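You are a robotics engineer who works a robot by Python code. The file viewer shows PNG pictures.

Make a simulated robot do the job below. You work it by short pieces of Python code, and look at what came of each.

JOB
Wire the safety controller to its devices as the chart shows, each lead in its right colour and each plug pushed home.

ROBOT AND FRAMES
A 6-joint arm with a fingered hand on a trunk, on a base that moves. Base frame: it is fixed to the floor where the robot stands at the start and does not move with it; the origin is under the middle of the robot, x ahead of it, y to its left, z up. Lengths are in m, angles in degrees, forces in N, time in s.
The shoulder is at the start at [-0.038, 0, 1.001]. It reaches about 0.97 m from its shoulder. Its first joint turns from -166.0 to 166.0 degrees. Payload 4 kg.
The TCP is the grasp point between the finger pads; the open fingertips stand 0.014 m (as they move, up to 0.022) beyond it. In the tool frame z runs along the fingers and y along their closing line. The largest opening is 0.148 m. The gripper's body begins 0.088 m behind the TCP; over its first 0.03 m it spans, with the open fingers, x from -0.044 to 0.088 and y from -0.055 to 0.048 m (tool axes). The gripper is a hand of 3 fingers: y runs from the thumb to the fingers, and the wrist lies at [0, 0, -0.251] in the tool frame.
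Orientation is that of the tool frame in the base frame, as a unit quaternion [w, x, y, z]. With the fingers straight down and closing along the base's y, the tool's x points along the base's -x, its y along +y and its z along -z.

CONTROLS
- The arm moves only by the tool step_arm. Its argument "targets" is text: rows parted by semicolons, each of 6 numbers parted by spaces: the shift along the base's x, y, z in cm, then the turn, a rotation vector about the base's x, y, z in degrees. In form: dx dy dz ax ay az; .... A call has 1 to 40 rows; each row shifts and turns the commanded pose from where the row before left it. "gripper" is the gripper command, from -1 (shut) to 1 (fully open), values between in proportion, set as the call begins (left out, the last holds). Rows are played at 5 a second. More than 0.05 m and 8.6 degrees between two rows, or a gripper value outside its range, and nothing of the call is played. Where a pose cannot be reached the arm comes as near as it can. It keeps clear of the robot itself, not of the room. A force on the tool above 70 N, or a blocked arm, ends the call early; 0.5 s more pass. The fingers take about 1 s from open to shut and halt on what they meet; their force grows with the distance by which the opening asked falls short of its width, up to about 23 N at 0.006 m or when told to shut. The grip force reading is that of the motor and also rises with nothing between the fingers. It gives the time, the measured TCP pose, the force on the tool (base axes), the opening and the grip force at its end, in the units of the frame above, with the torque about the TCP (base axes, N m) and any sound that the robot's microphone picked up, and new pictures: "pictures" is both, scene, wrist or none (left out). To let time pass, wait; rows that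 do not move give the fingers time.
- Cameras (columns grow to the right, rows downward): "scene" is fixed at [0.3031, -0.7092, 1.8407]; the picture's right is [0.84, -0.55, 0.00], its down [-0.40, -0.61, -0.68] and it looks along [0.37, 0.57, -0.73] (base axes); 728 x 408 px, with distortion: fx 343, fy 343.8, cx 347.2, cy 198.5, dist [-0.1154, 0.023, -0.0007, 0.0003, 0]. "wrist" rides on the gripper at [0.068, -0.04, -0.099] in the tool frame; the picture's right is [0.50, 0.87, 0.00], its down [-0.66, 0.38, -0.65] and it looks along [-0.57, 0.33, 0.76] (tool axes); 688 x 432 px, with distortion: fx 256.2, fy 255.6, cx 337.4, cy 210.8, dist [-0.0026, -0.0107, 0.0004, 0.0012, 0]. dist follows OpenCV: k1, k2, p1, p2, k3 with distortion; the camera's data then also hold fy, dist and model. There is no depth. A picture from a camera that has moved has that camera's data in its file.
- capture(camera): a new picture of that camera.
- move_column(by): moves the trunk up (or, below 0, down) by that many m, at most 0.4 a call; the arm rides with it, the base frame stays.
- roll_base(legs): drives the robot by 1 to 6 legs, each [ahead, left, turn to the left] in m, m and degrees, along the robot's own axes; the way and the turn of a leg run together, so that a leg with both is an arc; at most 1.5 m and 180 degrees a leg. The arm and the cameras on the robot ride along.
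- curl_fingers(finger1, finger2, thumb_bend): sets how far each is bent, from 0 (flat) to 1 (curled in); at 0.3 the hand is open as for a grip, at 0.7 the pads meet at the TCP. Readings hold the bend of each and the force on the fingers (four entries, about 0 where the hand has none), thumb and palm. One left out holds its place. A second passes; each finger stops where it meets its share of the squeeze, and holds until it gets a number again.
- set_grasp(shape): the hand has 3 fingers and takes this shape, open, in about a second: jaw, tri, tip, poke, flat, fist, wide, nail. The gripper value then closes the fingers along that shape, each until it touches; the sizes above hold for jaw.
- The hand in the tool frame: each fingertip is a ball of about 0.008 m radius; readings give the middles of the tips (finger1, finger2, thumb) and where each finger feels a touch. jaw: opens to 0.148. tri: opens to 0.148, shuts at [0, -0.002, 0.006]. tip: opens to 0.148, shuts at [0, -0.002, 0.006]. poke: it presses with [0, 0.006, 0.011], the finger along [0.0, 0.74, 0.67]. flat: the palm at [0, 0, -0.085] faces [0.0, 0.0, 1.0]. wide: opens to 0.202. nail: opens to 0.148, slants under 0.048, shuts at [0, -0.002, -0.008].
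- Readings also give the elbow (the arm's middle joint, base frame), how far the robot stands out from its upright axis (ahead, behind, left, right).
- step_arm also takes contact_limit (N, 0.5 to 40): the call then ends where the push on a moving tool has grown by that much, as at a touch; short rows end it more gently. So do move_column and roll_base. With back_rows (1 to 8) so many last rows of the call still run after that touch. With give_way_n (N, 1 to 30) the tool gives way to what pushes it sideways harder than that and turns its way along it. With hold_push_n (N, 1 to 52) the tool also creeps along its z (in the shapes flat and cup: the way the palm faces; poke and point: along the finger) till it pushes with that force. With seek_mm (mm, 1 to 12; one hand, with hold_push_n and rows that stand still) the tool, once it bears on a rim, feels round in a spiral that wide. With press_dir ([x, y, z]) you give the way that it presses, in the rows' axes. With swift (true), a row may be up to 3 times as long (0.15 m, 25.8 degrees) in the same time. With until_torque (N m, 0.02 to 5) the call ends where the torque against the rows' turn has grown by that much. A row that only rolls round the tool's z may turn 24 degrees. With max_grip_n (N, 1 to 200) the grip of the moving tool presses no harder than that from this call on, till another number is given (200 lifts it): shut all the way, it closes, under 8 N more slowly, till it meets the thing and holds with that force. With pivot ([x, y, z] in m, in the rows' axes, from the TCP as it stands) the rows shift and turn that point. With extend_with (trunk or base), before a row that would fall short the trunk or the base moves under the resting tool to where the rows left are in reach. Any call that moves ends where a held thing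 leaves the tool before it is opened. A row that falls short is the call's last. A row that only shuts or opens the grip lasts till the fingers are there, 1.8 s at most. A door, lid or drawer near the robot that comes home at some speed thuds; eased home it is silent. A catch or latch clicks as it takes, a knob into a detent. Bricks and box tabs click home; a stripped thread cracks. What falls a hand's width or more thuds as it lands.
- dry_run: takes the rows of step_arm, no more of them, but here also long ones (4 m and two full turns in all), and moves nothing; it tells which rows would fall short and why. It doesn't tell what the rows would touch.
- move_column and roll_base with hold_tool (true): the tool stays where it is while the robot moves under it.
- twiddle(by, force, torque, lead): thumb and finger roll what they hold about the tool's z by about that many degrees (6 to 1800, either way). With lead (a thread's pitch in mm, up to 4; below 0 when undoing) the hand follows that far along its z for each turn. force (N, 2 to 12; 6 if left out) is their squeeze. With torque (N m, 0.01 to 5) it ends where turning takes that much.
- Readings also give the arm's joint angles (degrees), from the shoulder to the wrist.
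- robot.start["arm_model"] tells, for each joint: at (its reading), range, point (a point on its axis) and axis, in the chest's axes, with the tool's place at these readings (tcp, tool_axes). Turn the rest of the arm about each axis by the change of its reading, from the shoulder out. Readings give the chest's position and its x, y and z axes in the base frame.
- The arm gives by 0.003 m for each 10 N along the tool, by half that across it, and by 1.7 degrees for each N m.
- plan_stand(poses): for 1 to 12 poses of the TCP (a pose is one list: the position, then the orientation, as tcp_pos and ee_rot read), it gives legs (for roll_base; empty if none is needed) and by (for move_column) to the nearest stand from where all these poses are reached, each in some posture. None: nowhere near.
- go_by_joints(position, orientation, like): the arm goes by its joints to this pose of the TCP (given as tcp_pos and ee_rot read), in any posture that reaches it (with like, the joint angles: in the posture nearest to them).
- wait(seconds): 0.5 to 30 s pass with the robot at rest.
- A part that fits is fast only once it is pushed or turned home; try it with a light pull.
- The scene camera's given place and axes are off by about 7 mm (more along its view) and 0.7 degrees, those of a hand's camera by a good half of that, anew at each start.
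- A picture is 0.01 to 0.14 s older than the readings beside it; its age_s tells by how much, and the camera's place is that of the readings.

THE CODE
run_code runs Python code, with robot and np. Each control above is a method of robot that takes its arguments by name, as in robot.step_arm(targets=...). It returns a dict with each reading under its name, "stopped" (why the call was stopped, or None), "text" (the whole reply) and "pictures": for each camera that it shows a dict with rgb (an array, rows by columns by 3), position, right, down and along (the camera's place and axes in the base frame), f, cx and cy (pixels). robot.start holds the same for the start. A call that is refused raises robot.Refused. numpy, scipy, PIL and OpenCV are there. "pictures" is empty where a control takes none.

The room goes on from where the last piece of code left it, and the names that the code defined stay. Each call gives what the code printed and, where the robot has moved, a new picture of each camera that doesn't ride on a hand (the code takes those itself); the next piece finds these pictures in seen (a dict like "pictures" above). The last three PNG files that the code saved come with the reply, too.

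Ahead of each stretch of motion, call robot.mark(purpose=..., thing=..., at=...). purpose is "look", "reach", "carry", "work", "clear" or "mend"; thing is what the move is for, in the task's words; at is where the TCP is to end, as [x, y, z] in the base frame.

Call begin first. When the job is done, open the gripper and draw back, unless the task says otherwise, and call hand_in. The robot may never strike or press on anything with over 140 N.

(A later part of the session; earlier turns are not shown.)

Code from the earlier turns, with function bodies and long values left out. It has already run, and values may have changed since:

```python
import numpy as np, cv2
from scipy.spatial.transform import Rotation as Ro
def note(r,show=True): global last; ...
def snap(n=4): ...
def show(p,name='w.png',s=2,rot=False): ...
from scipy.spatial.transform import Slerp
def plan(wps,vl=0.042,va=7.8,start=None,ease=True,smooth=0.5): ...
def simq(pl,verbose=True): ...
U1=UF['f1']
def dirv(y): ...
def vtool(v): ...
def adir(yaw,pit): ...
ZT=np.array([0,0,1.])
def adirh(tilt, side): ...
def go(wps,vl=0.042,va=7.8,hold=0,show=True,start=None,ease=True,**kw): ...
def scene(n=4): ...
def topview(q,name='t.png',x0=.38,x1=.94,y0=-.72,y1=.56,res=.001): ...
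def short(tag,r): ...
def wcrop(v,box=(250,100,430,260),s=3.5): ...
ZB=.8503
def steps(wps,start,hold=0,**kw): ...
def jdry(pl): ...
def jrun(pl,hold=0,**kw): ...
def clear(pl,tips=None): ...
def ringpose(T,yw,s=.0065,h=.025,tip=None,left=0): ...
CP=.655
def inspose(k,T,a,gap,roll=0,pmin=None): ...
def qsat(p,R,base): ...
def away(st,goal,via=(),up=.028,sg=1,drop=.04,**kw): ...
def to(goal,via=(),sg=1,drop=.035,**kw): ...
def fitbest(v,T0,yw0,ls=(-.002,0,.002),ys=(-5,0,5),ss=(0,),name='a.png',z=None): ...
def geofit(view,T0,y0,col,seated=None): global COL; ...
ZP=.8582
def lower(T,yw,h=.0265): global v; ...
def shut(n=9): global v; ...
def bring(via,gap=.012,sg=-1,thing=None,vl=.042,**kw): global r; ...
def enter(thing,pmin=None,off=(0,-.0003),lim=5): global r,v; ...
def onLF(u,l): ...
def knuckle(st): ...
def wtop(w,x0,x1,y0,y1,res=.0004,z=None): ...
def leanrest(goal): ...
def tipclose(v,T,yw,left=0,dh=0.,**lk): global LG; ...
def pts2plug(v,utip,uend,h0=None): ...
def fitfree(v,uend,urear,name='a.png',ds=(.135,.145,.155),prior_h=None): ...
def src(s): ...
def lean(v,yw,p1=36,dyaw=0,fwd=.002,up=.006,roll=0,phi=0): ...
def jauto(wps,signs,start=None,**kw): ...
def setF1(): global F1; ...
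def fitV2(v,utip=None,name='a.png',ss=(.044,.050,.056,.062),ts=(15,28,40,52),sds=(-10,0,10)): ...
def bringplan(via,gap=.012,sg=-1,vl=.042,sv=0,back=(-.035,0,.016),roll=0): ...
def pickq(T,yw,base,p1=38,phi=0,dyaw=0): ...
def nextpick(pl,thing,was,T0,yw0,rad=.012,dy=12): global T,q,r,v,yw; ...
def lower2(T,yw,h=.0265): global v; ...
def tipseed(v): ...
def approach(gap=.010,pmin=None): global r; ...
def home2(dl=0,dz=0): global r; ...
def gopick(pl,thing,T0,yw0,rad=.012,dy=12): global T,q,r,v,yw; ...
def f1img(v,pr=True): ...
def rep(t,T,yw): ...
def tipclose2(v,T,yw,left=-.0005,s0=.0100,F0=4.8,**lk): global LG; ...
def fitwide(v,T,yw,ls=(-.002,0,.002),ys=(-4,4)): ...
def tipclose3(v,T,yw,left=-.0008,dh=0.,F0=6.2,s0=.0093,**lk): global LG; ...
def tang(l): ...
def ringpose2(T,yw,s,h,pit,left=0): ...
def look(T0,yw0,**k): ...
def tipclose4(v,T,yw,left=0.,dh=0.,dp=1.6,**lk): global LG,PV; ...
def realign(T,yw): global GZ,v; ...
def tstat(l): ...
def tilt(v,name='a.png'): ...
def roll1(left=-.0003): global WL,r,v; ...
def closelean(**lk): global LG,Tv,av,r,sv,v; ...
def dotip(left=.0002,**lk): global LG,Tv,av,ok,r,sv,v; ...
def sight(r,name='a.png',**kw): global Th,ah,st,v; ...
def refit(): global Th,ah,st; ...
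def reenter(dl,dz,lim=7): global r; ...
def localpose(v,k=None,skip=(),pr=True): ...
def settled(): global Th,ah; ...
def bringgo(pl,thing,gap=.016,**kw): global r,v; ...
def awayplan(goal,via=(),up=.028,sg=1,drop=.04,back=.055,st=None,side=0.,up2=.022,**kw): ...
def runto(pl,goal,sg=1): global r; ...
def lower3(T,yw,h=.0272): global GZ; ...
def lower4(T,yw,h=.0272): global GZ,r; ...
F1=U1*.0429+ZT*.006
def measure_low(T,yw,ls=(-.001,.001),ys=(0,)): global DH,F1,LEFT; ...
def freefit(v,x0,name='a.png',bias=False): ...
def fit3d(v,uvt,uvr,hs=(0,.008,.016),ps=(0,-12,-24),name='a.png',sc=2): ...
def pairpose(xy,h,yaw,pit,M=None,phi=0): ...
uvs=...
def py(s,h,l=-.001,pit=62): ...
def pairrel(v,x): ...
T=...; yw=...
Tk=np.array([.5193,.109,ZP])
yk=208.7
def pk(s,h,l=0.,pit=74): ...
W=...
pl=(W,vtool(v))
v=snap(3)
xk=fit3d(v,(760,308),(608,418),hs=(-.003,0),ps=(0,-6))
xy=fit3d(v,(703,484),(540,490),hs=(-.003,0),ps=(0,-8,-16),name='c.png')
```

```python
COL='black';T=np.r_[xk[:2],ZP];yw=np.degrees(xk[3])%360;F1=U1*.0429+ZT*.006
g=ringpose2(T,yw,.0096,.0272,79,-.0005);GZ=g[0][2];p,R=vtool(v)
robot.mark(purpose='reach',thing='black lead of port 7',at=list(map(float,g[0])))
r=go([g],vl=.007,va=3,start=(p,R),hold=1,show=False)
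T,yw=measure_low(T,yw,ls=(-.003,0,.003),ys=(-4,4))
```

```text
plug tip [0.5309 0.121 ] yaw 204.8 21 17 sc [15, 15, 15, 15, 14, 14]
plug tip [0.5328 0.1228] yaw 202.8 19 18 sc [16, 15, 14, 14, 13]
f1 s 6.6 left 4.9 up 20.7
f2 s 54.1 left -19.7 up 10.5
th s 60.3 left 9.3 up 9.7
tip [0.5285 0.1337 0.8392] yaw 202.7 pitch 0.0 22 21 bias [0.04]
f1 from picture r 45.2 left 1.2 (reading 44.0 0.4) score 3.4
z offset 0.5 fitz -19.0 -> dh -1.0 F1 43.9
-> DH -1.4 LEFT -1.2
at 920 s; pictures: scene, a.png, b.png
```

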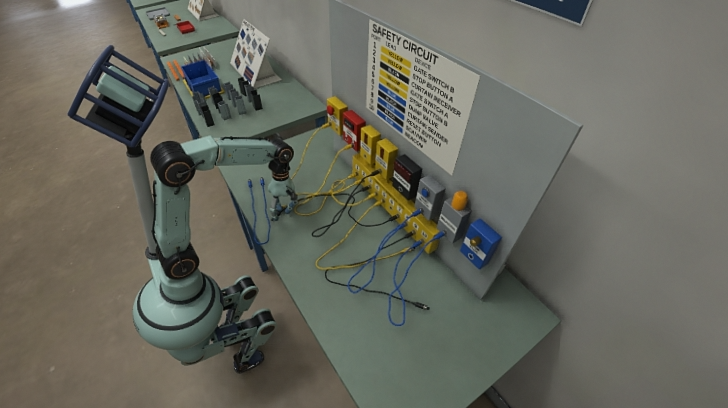

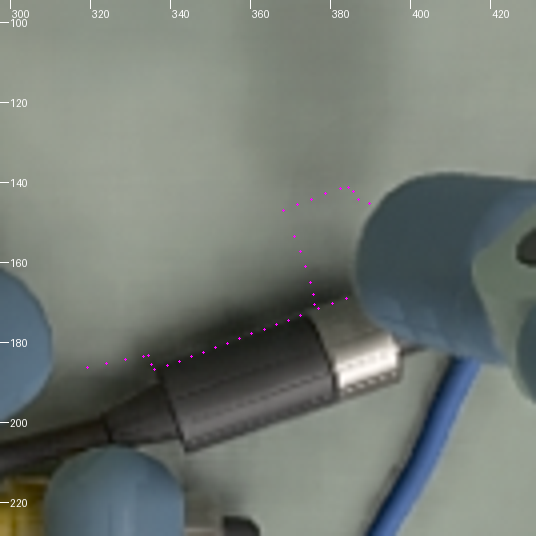

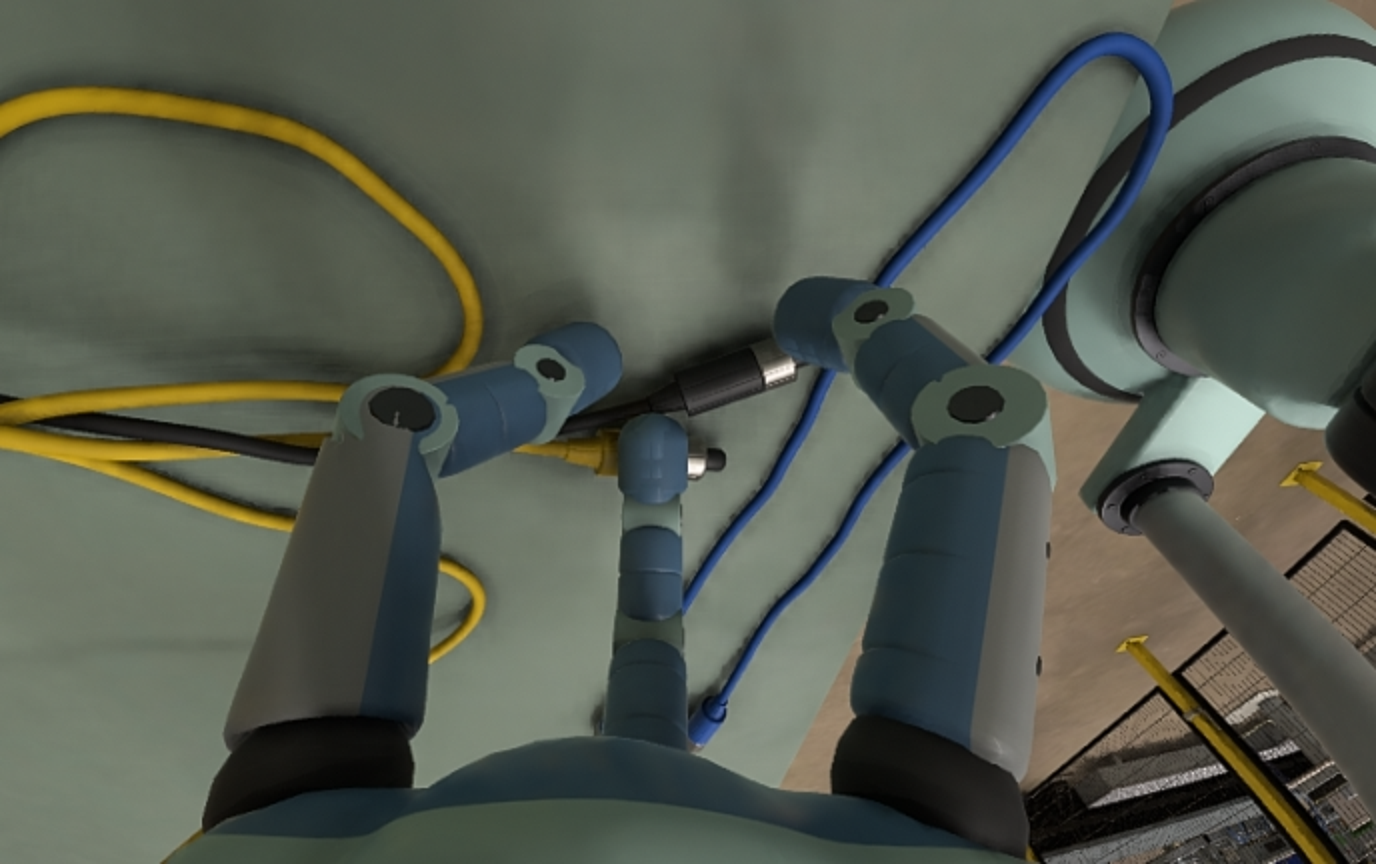

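```python
v=snap(3);COL='black';xk=fit3d(v,(820,350),(648,402),hs=(-.003,0),ps=(0,-6));pairrel(v,xk)
COL='yellow';xy=fit3d(v,(725,460),(562,452),hs=(-.003,0),ps=(0,-8,-16),name='c.png');pairrel(v,xy);COL='black'
q=scene();topview(q,'t.png')
```

```text
sc 53.2 [0.5252 0.1409 0.8549] h 4.6 yaw -161.2 pitch -3.6
sc 53.2 [0.5253 0.1409 0.8549] h 4.6 yaw -161.2 pitch -3.6
sc 53.1 [0.5253 0.1409 0.8549] h 4.6 yaw -161.2 pitch -3.6
sc 43.6 [0.5253 0.1497 0.8432] h -7.1 yaw -176.1 pitch -23.2
f1 s 9.7 left 24.0 up 23.4  h 28.6
f2 s 54.6 left -3.9 up 10.4  h 18.4
th s 62.8 left 24.7 up 9.1  h 17.6
sc 46.7 [0.5495 0.1812 0.8571] h 6.8 yaw 166.9 pitch -5.8
sc 46.6 [0.5495 0.1812 0.8571] h 6.8 yaw 166.9 pitch -5.8
sc 46.6 [0.5495 0.1812 0.8571] h 6.8 yaw 166.9 pitch -5.9
sc 26.8 [0.5435 0.1938 0.8418] h -8.5 yaw 170.2 pitch -4.6
f1 s 7.3 left 60.8 up 21.2  h 28.6
f2 s 30.2 left 13.0 up 8.6  h 18.4
th s 52.1 left 32.9 up 5.6  h 17.6
at 920 s; pictures: a.png, c.png, t.png
```

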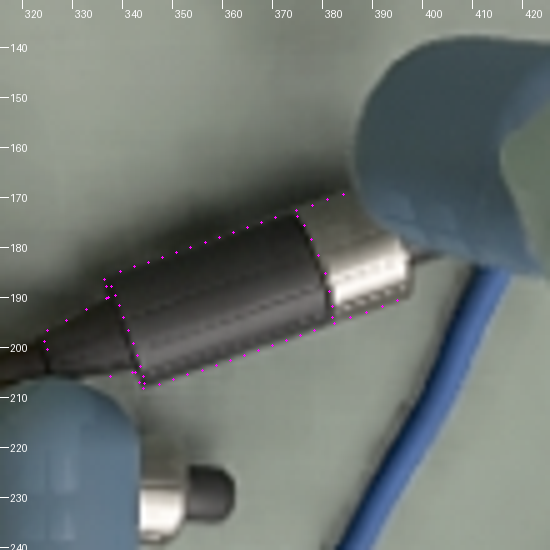

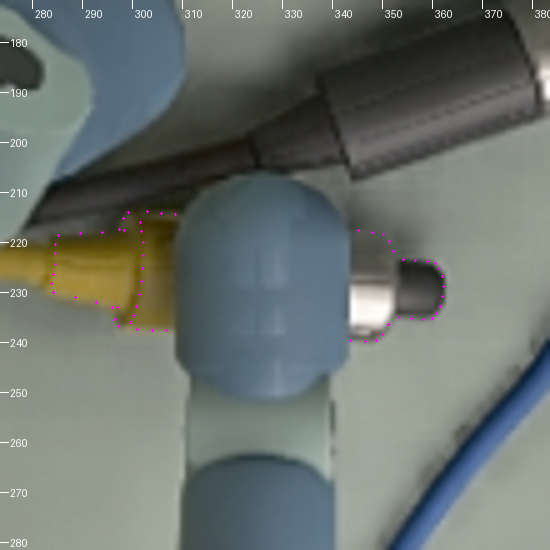

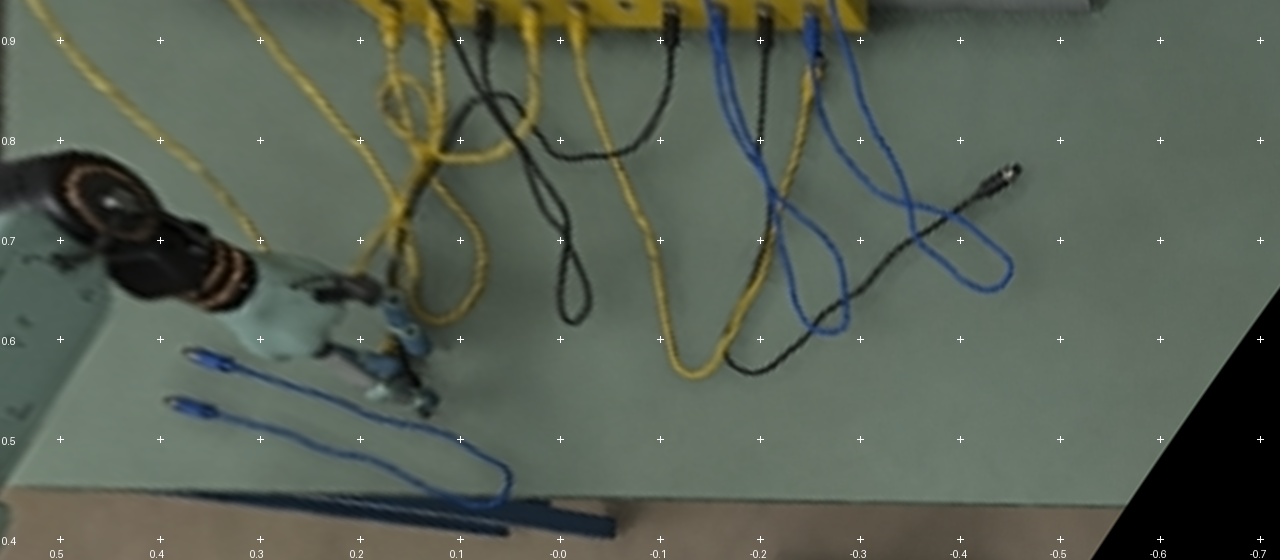

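```python
COL='yellow';Ty=xy[:3].copy();yy=172.
p,R=vtool(v);goal=pairpose(Ty[:2]-dirv(yy)[:2]*.036+[0,-.003],.033,yy,72)
Rm=Slerp([0,1],Ro.from_matrix([R,goal[1]]))
pl=plan([(p+[0,0,.013],Rm(.2).as_matrix()),goal],vl=.012,va=7.5,start=(p,R));clear(pl,v['tips'])
if jdry(pl):
    robot.mark(purpose='mend',thing='yellow lead of port 4',at=list(map(float,goal[0])))
    r=jrun(pl,hold=1);v=snap(3);show(v,'b.png')
    print(uvs(xy),uvs(xk))
```

```text
max x [0.672, 0.68, 0.687, 0.693, 0.699, 0.703, 0.705] 
lowest mm [12, 18, 20, 21, 21, 22, 22]
dry: every row is in reach
moved | t 921.5 None err mm 1.6 deg 0.1 q [-2.1, 3.5, 0.0, 95.7, 2.6, 84.5, -110.5] F [0.3, 0.8, 0.6] ff [0.0, 0.0, 0.0, 0.0, 0.0, 0.0] []
(array([710.20942903, 308.45907511]), array([569.35080354, 397.65966736])) (array([691.94996791, 138.16001799]), array([601.5289999 , 309.72543033]))
at 922 s; pictures: scene, b.png
```

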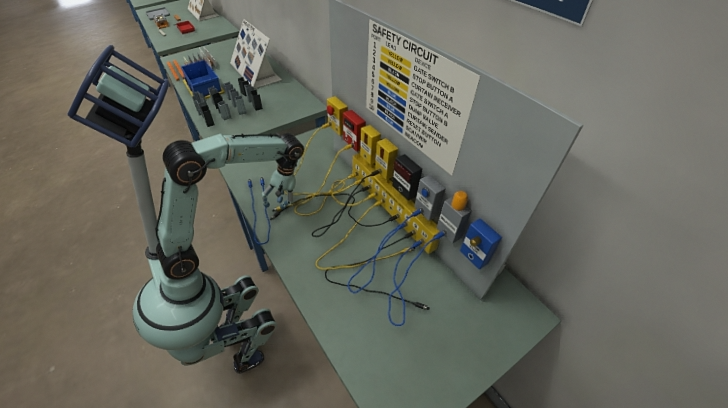

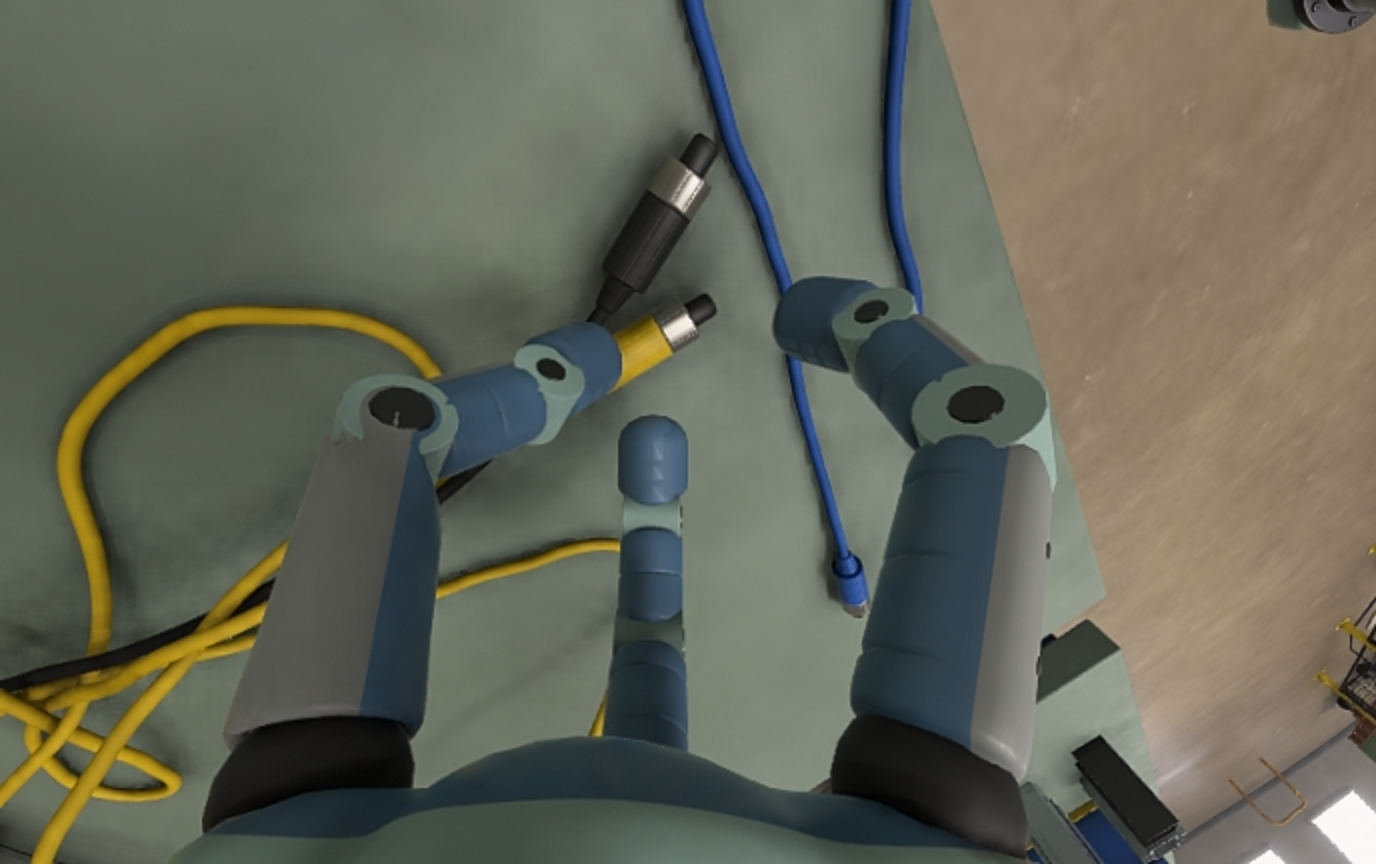

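```python
COL='black';xk=fit3d(v,(706,138),(601,312),hs=(-.002,0),ps=(0,-5),name='c.png');pairrel(v,xk)
COL='yellow';xy=fit3d(v,(712,302),(570,388),hs=(-.003,-.001),ps=(-5,-10));pairrel(v,xy)
```

```text
sc 64.7 [0.523  0.1439 0.8575] h 7.2 yaw -164.1 pitch -0.2
sc 64.7 [0.523  0.1439 0.8575] h 7.2 yaw -164.1 pitch -0.2
sc 64.7 [0.523  0.1439 0.8575] h 7.2 yaw -164.1 pitch -0.2
sc 64.6 [0.523  0.144  0.8573] h 7.0 yaw -164.2 pitch -0.4
f1 s 21.7 left -31.7 up 40.6  h 47.8
f2 s 74.2 left -26.6 up 23.9  h 31.3
th s 61.3 left 2.5 up 23.7  h 31.1
sc 43.7 [0.5485 0.1819 0.8534] h 3.1 yaw 167.2 pitch -4.1
sc 43.7 [0.5485 0.1819 0.8535] h 3.2 yaw 167.2 pitch -4.1
sc 43.7 [0.5485 0.1818 0.8535] h 3.2 yaw 167.1 pitch -4.1
sc 43.7 [0.5485 0.1819 0.8535] h 3.2 yaw 167.2 pitch -4.1
f1 s -9.6 left 4.5 up 45.5  h 47.8
f2 s 37.7 left -16.2 up 25.6  h 31.3
th s 40.4 left 15.4 up 25.2  h 31.1
at 922 s; pictures: c.png, a.png
```

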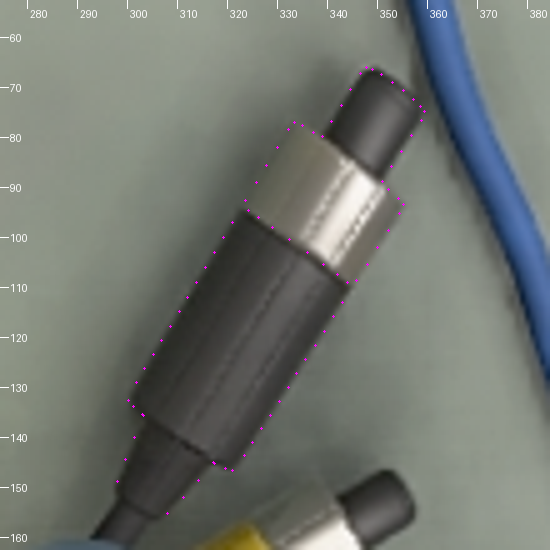

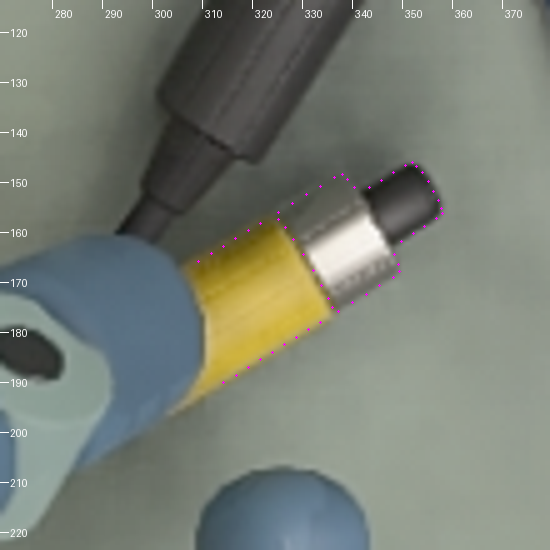

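```python
Ty=np.array([.5485,.1807,ZP]);yy=168.;MO=v['tips'][1:].mean(0)
def py(s,h,l=-.0008,pit=70): return pairpose(Ty[:2]-dirv(yy)[:2]*s+dirv(yy+90)[:2]*l,h,yy,pit)
W=[py(.027,.032,pit=72),py(.010,.029,pit=71),py(.001,.021),py(.001,.013),py(.008,.0105),py(.015,.0098),py(.019,.0098)]
pl=(W,vtool(v));clear(pl,v['tips'])
if jdry(pl):
    r=steps(W,vtool(v),hold=0);short('wedge',r)
    r=note(robot.curl_fingers(finger2=.68,thumb_bend=.68),False);print(r['finger forces'],r['fingertips'])
    v=snap(2);show(v,'b.png')
```

```text
max x [0.694, 0.682, 0.677, 0.677, 0.684, 0.691, 0.695] 
lowest mm [21, 18, 10, 2, 0, -1, -1]
dry: every row is in reach
wedge | t 923.4 stop False F [0.6, -0.6, 0.4] ff [0.1, 0.0, 0.1, 0.0, 0.4, 0.1] []
[0.1, 6.1, 0.1, 0.0, 5.0, 0.0] [[0.0383, 0.0216, 0.0056], [-0.0149, 0.0082, 0.0082], [-0.0001, -0.0125, 0.0041]]
at 925 s; pictures: scene, b.png
```

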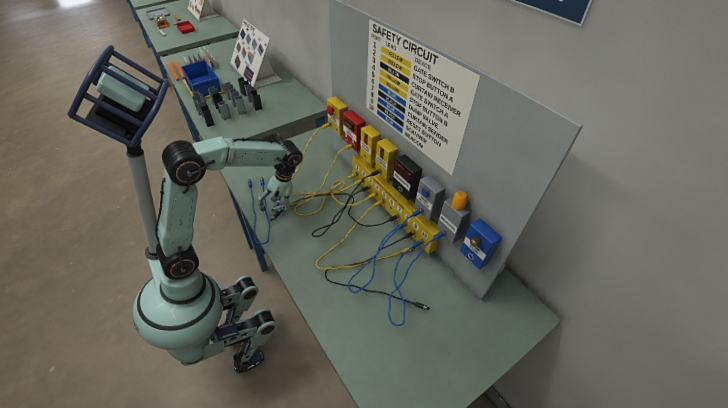

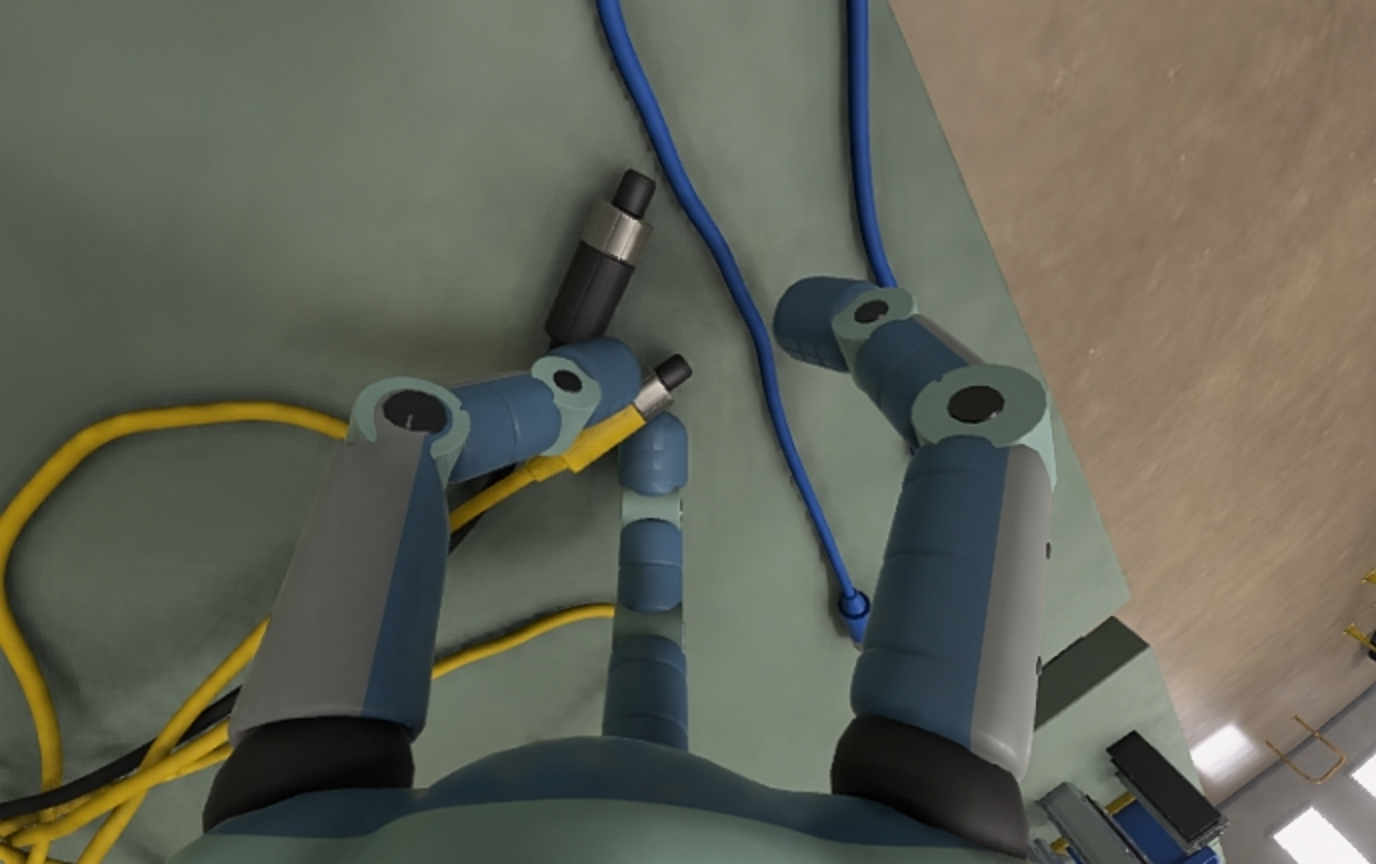

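```python
p,R=vtool(v);Mw=p+R@MO;P1=np.array([.557,.066]);y1=208.
W=[]
for f,h in((0,.014),(.02,.023),(.10,.031),(.25,.035),(.43,.035),(.61,.033),(.78,.029),(.91,.022),(.98,.015),(1,.0105)):
    xy_=Mw[:2]+(P1-Mw[:2])*f+np.array([-.012,0])*4*f*(1-f);W.append(pairpose(xy_,h,yy+(y1-yy)*f,70))
pl=(W,(p,R));simq(pl)
if jdry(pl):
    robot.mark(purpose='carry',thing='yellow lead of port 4',at=list(map(float,W[-1][0])))
    r=steps(W,(p,R),hold=0);short('shift',r)
    v=snap(1);show(v,'c.png')
    if not r['stopped']:
        r=note(robot.curl_fingers(finger2=CP,thumb_bend=CP),False)
        v=snap(1);v=snap(2);show(v,'b.png')
```

```text
n 10 q end [   7.    1.  104.  -10.   78. -151.] min [  -2.   -1.   99.  -10.   78. -151.] max [   7.    3.  104.    4.   86. -108.] maxstep [2. 1. 1. 3. 2. 8.] err 0.000
dry: every row is in reach
shift | t 927.4 stop True F [1.3, 1.3, 4.5] ff [0.0, 3.2, 0.1, 0.0, 8.1, 0.1] []
   kink f2 5 thumb 69 mean 37 tips [[0.0383, 0.0216, 0.0056], [-0.0171, 0.0016, 0.0074], [-0.0004, -0.0175, 0.0073]] open 0.0392 grip 5.6
at 928 s; pictures: scene, c.png
```

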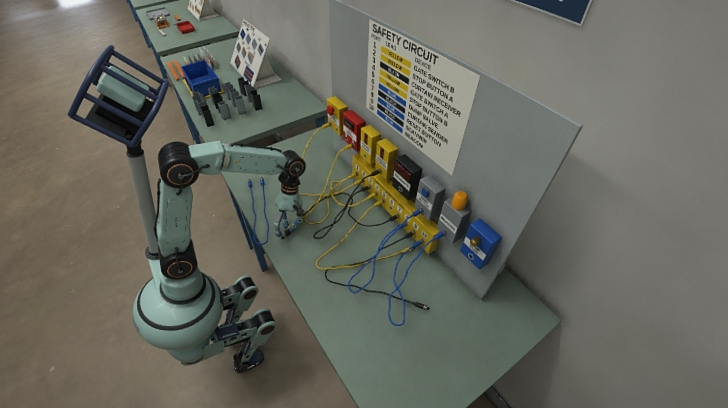

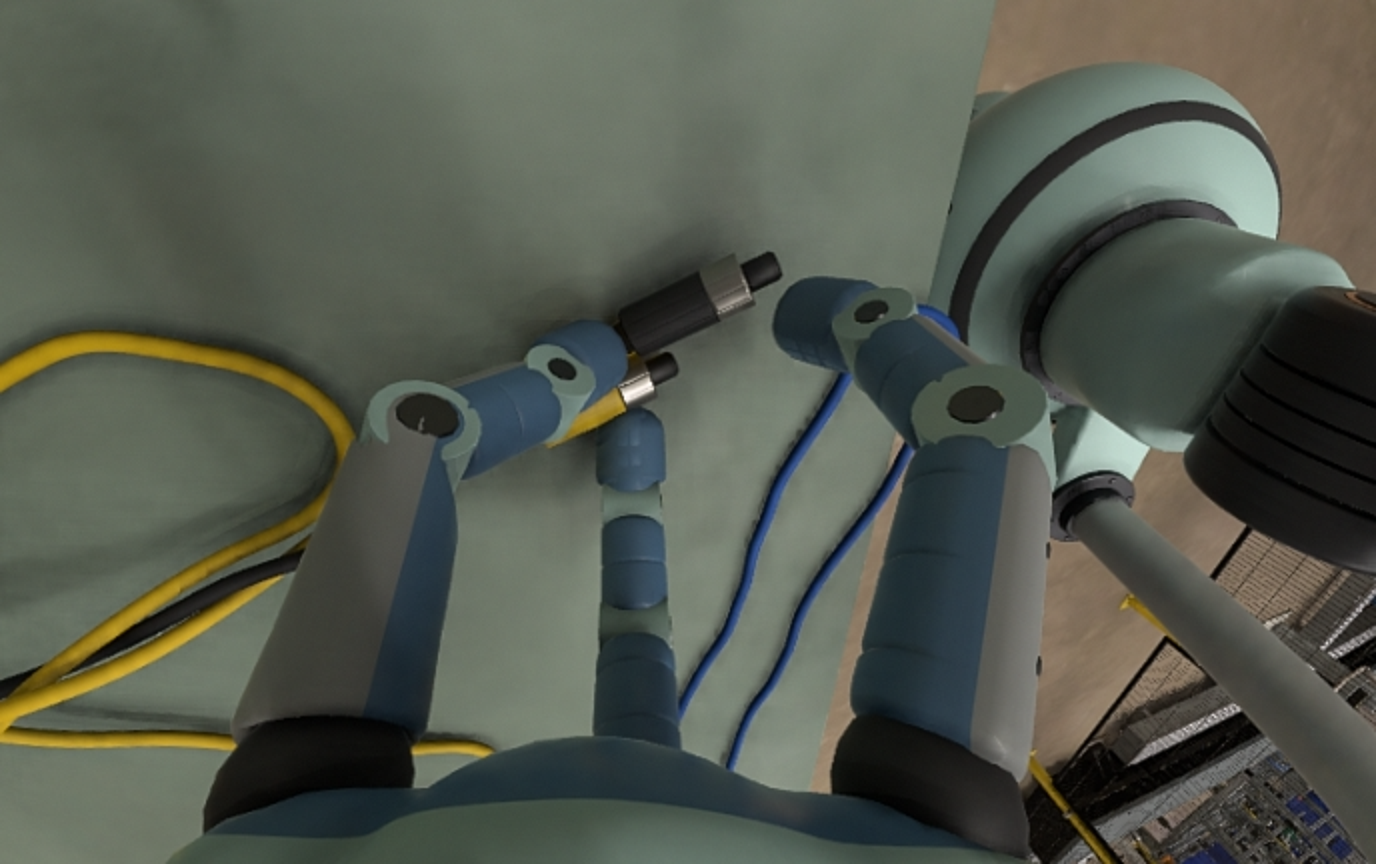

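```python
print(r['stopped'])
p,R=vtool(v);Mw=p+R@MO;print(Mw)
P0=Mw[:2];P1=P0+np.array([.020,-.052])
W=[pairpose(P0,.019,208,70),pairpose(P0+[0,.002],.027,208,70),pairpose(P0+(P1-P0)*.45,.028,210,70),pairpose(P1,.026,212,70)]
pl=(W,(p,R));simq(pl)
if jdry(pl):
    robot.mark(purpose='mend',thing='yellow lead of port 4',at=list(map(float,W[-1][0])))
    r=steps(W,(p,R),hold=1);short('shift',r)
    v=snap(2);show(v,'b.png');q=scene();topview(q,'t.png')
```

```text
stopped in row 10: the held thing left the tool; the commanded pose is now the measured one
[0.55904273 0.06597804 0.86654286]
n 4 q end [  13.    4.   97.  -11.   80. -162.] min [   6.    0.   97.  -11.   80. -162.] max [  13.    4.  103.  -10.   81. -152.] maxstep [3. 2. 3. 1. 1. 5.] err 0.000
dry: every row is in reach
shift | t 931.7 stop True F [0.4, 0.3, 0.6] ff [0.0, 0.0, 0.1, 0.1, 0.0, 0.0] []
at 932 s; pictures: scene, b.png, t.png
```

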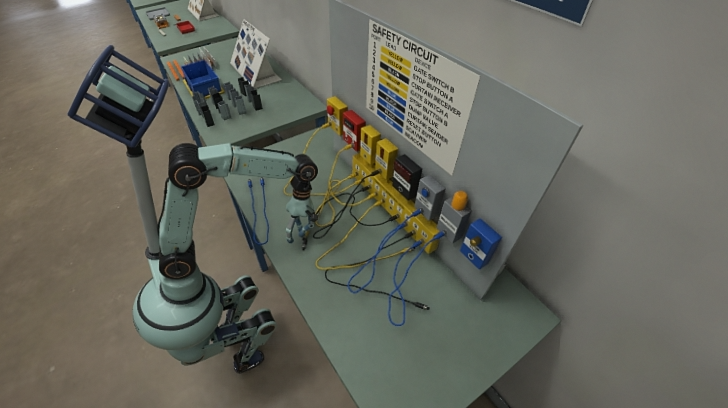

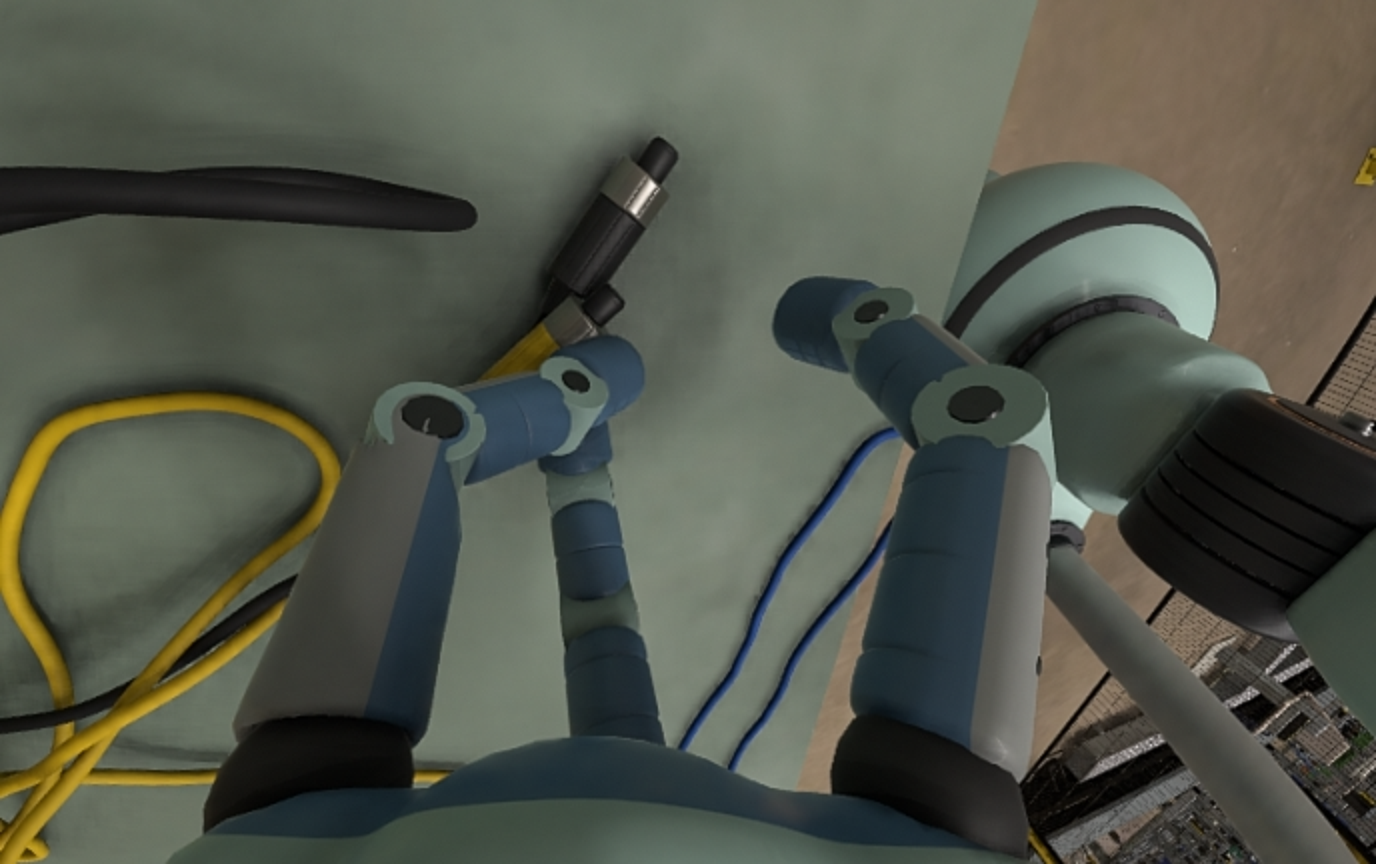

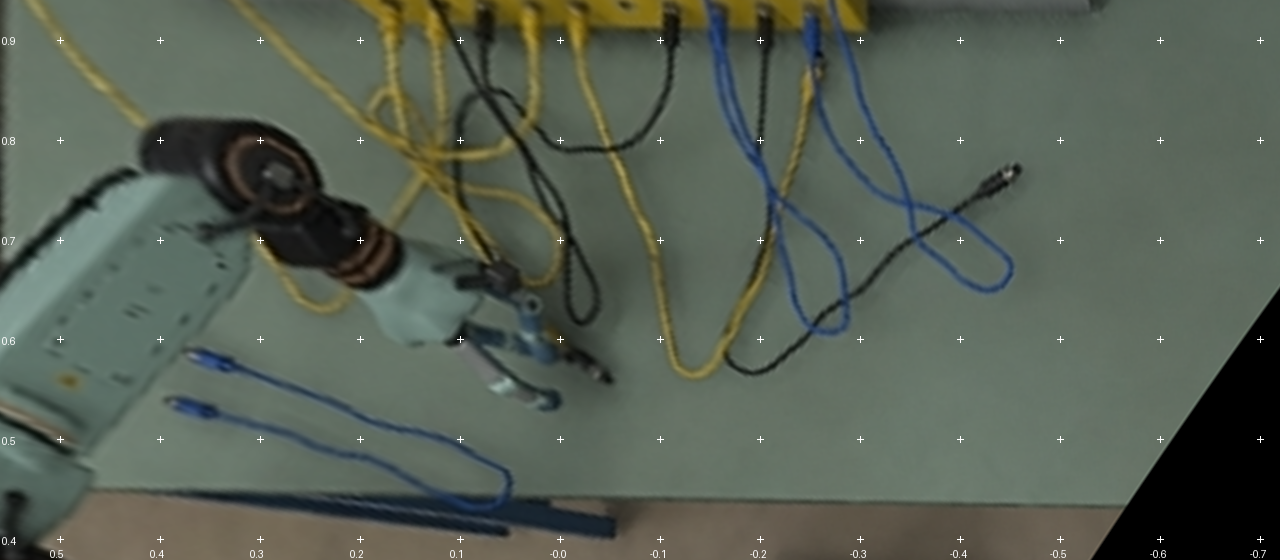

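```python
print(r['stopped'])
r=note(robot.curl_fingers(finger2=CP,thumb_bend=CP),False);print(r['fingertips'],r['finger forces'])
v=snap(1);v=snap(3);show(v,'b.png');wcrop(v,(100,40,380,380),3.5).save('a.png')
```

```text
stopped in row 5: the held thing left the tool; the commanded pose is now the measured one
[[0.0383, 0.0216, 0.0056], [-0.0153, 0.0091, 0.0059], [0.0006, -0.0167, 0.0061]] [0.0, 0.1, 0.0, 0.0, 0.0, 0.0]
at 934 s; pictures: scene, b.png, a.png
```

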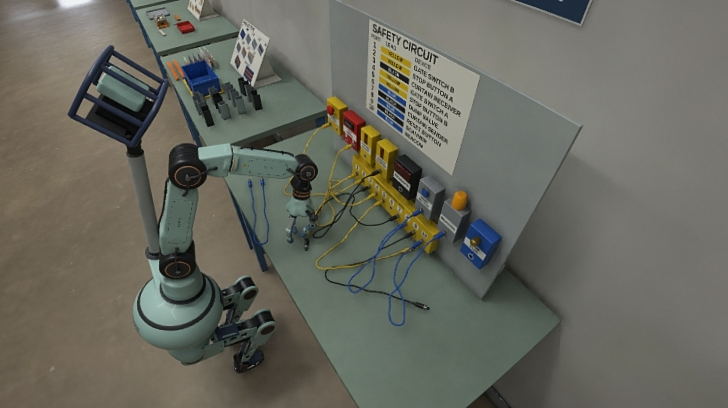

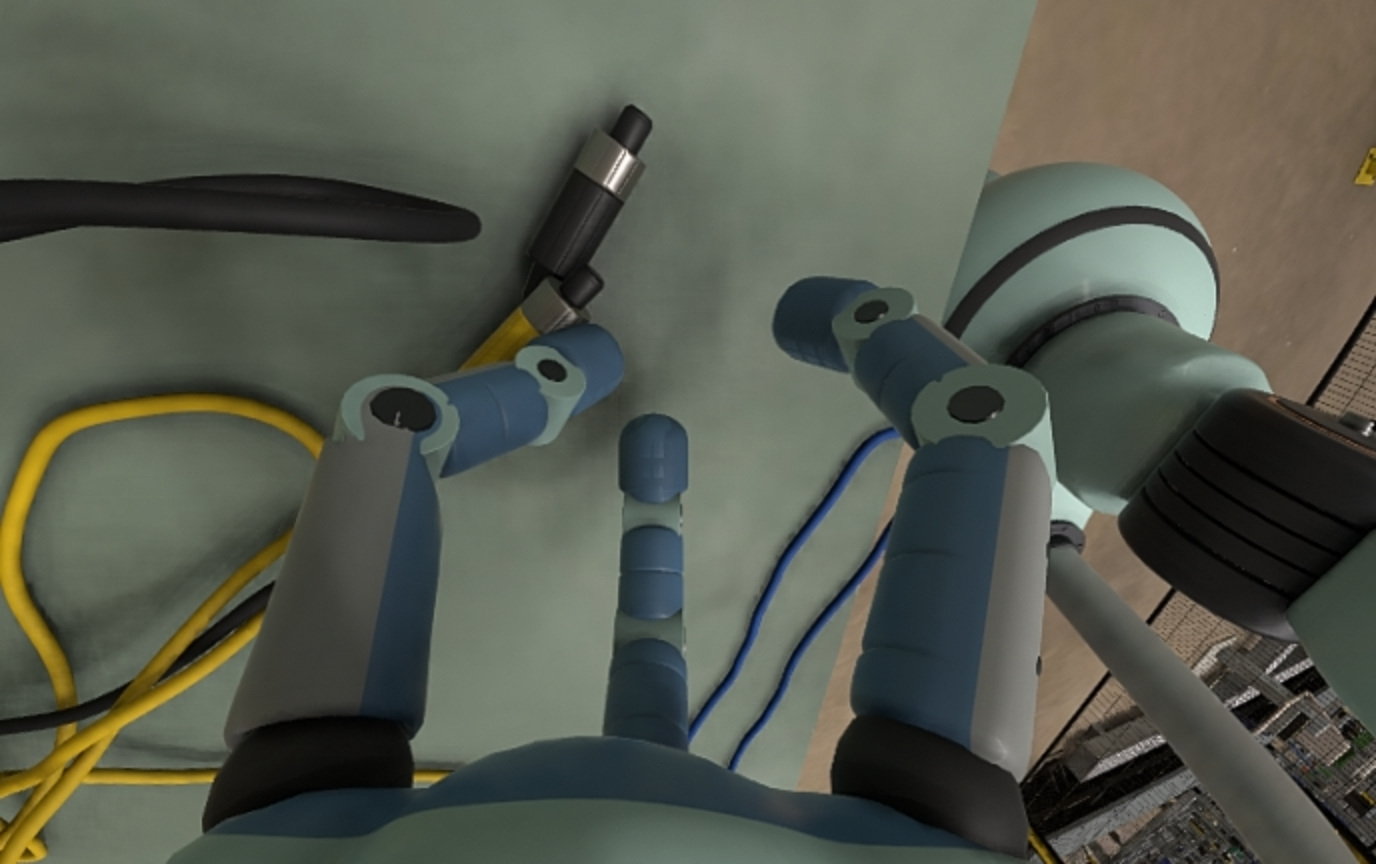

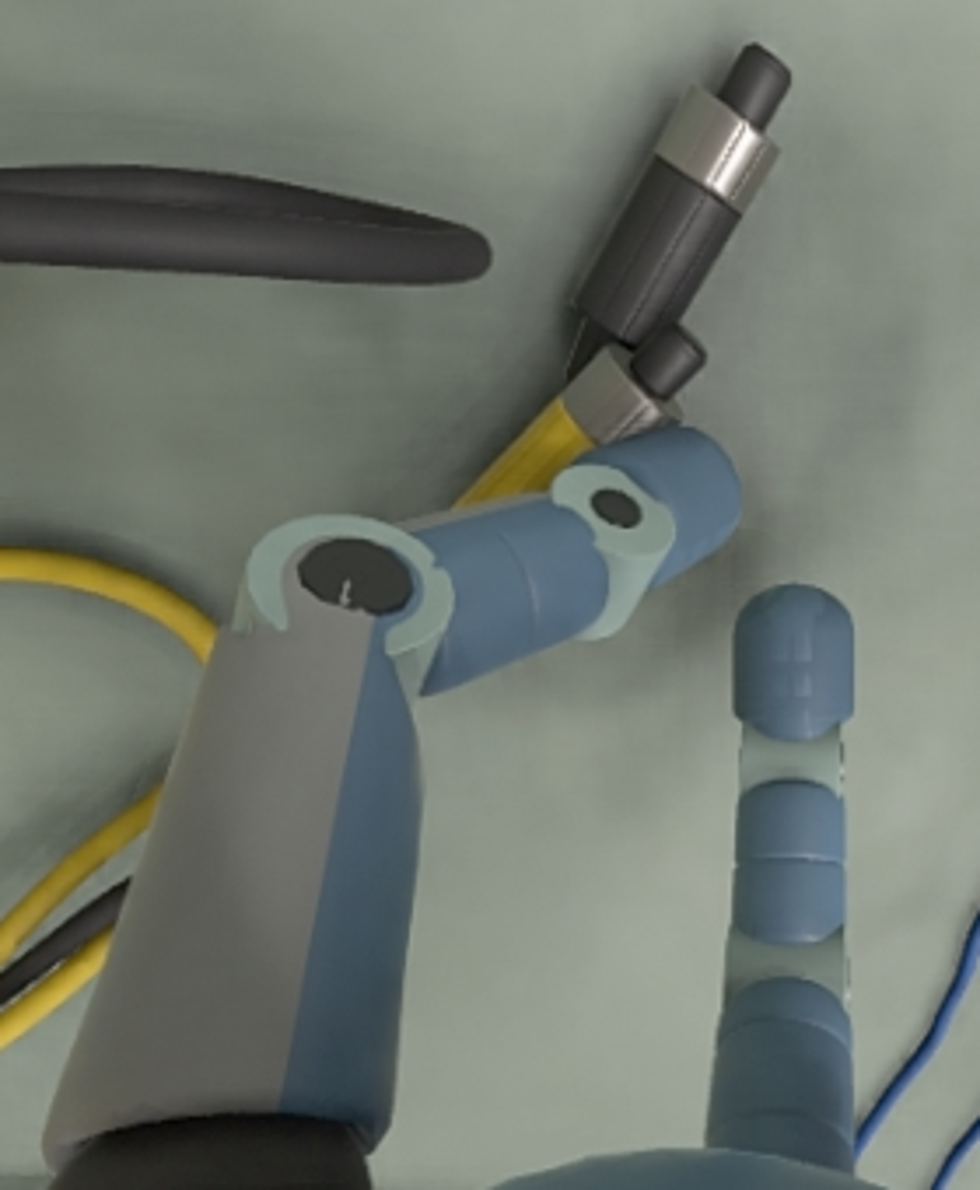

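```python
for by in(-.06,-.12):
    b=(.195,by);print('base',by)
    for nm,T0,y0,p1 in(('K2b',[.51,-.10],225,38),('K2b',[.56,-.055],235,38),('Y2b',[.58,-.02],228,38),('B2a',[.591,.377],71.5,35),('K1b',[.776,-.46],-37,35)):
        print(nm,pickq(np.array(T0),y0,b,p1,0))
    for kk in('gateA','stopB','sender','6','scanner','valve'):
        print(kk,qsat(*inspose(kk,np.array([.0105,.0014,.052]),adirh(np.radians(3),np.radians(4)),-.008),b))
```

```text
base -0.06
K2b ([[-2, -9, 115, -6, 66, -160]], [[-16, 16, 94, -26, 104, -143], [-16, 16, 94, 154, -104, 37]])
K2b ([[-11, -3, 107, -8, 67, -161]], [[-23, 22, 85, -30, 107, -146], [-23, 22, 85, 150, -107, 34]])
Y2b ([[-14, 2, 100, -8, 70, -151]], [[-23, 29, 72, -26, 114, -143], [-23, 29, 72, 154, -114, 37]])
B2a ([[-48, 16, 85, -8, 63, 39]], [[-34, 1, 123, 92, 25, -63], [-34, 1, 123, -88, -25, 117]])
K1b ([[37, 35, 49, 8, 78, 60]], [[35, 11, 108, -22, -6, 90], [35, 11, 108, 158, 6, -90]])
gateA [[-36, 16, 95, -124, 52, -171], [-36, 16, 95, 56, -52, 9]]
stopB [[-43, 23, 85, 62, -55, 2]]
sender [[-22, 6, 108, -140, 44, -155], [-22, 6, 108, 40, -44, 25]]
6 [[3, 11, 118, 3, -44, 58]]
scanner [[8, 2, 113, -5, -36, 66]]
valve [[45, 24, 84, -57, -49, 116], [45, 24, 84, 123, 49, -64]]
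base -0.12
K2b ([[-13, -8, 114, -7, 67, -149]], [[-23, 19, 90, -22, 108, -137], [-23, 19, 90, 158, -108, 43]])
K2b ([[-19, 0, 104, -9, 69, -152]], [[-29, 27, 78, -27, 112, -142], [-29, 27, 78, 153, -112, 38]])
Y2b ([[-22, 5, 97, -9, 72, -143]], [])
B2a ([[-53, 24, 73, -9, 68, 43]], [[-41, 6, 117, 94, 19, -61], [-41, 6, 117, -86, -19, 119]])
K1b ([[32, 28, 62, 7, 72, 64]], [[28, 7, 113, -147, 8, -142], [28, 7, 113, 33, -8, 38]])
gateA [[-42, 21, 87, 61, -55, 3]]
stopB [[-47, 30, 74, 67, -57, -5]]
sender [[-29, 10, 103, -132, 48, -163], [-29, 10, 103, 48, -48, 17]]
6 [[-6, 11, 118, 15, -45, 49]]
scanner [[-1, 2, 114, 10, -37, 52]]
valve [[40, 18, 93, -51, -47, 108], [40, 18, 93, 129, 47, -72]]
at 934 s; pictures: none, as the robot has not moved
```

```python
p,R=vtool(v)
robot.mark(purpose='reach',thing='black lead of port 7',at=list(map(float,p)))
r=note(robot.roll_base(legs=[[0,-.19,0]],hold_tool=True),False);print(r['stopped'],r['time'],r['robot x, y, heading'],r['joint angles'],r['tcp_pos'],p,r['ft_force'])
v=snap(3);show(v,'b.png');q=scene();topview(q,'t.png')
```

```text
None 938.1 [0.1926, -0.0435, 0.0] [-13.3, 4.5, 0.0, 96.5, -8.7, 84.9, -135.9] [0.5727, 0.0092, 0.8839] [0.57216538 0.0117968  0.8840436 ] [0.0, -0.6, 0.6]
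at 938 s; pictures: scene, b.png, t.png
```

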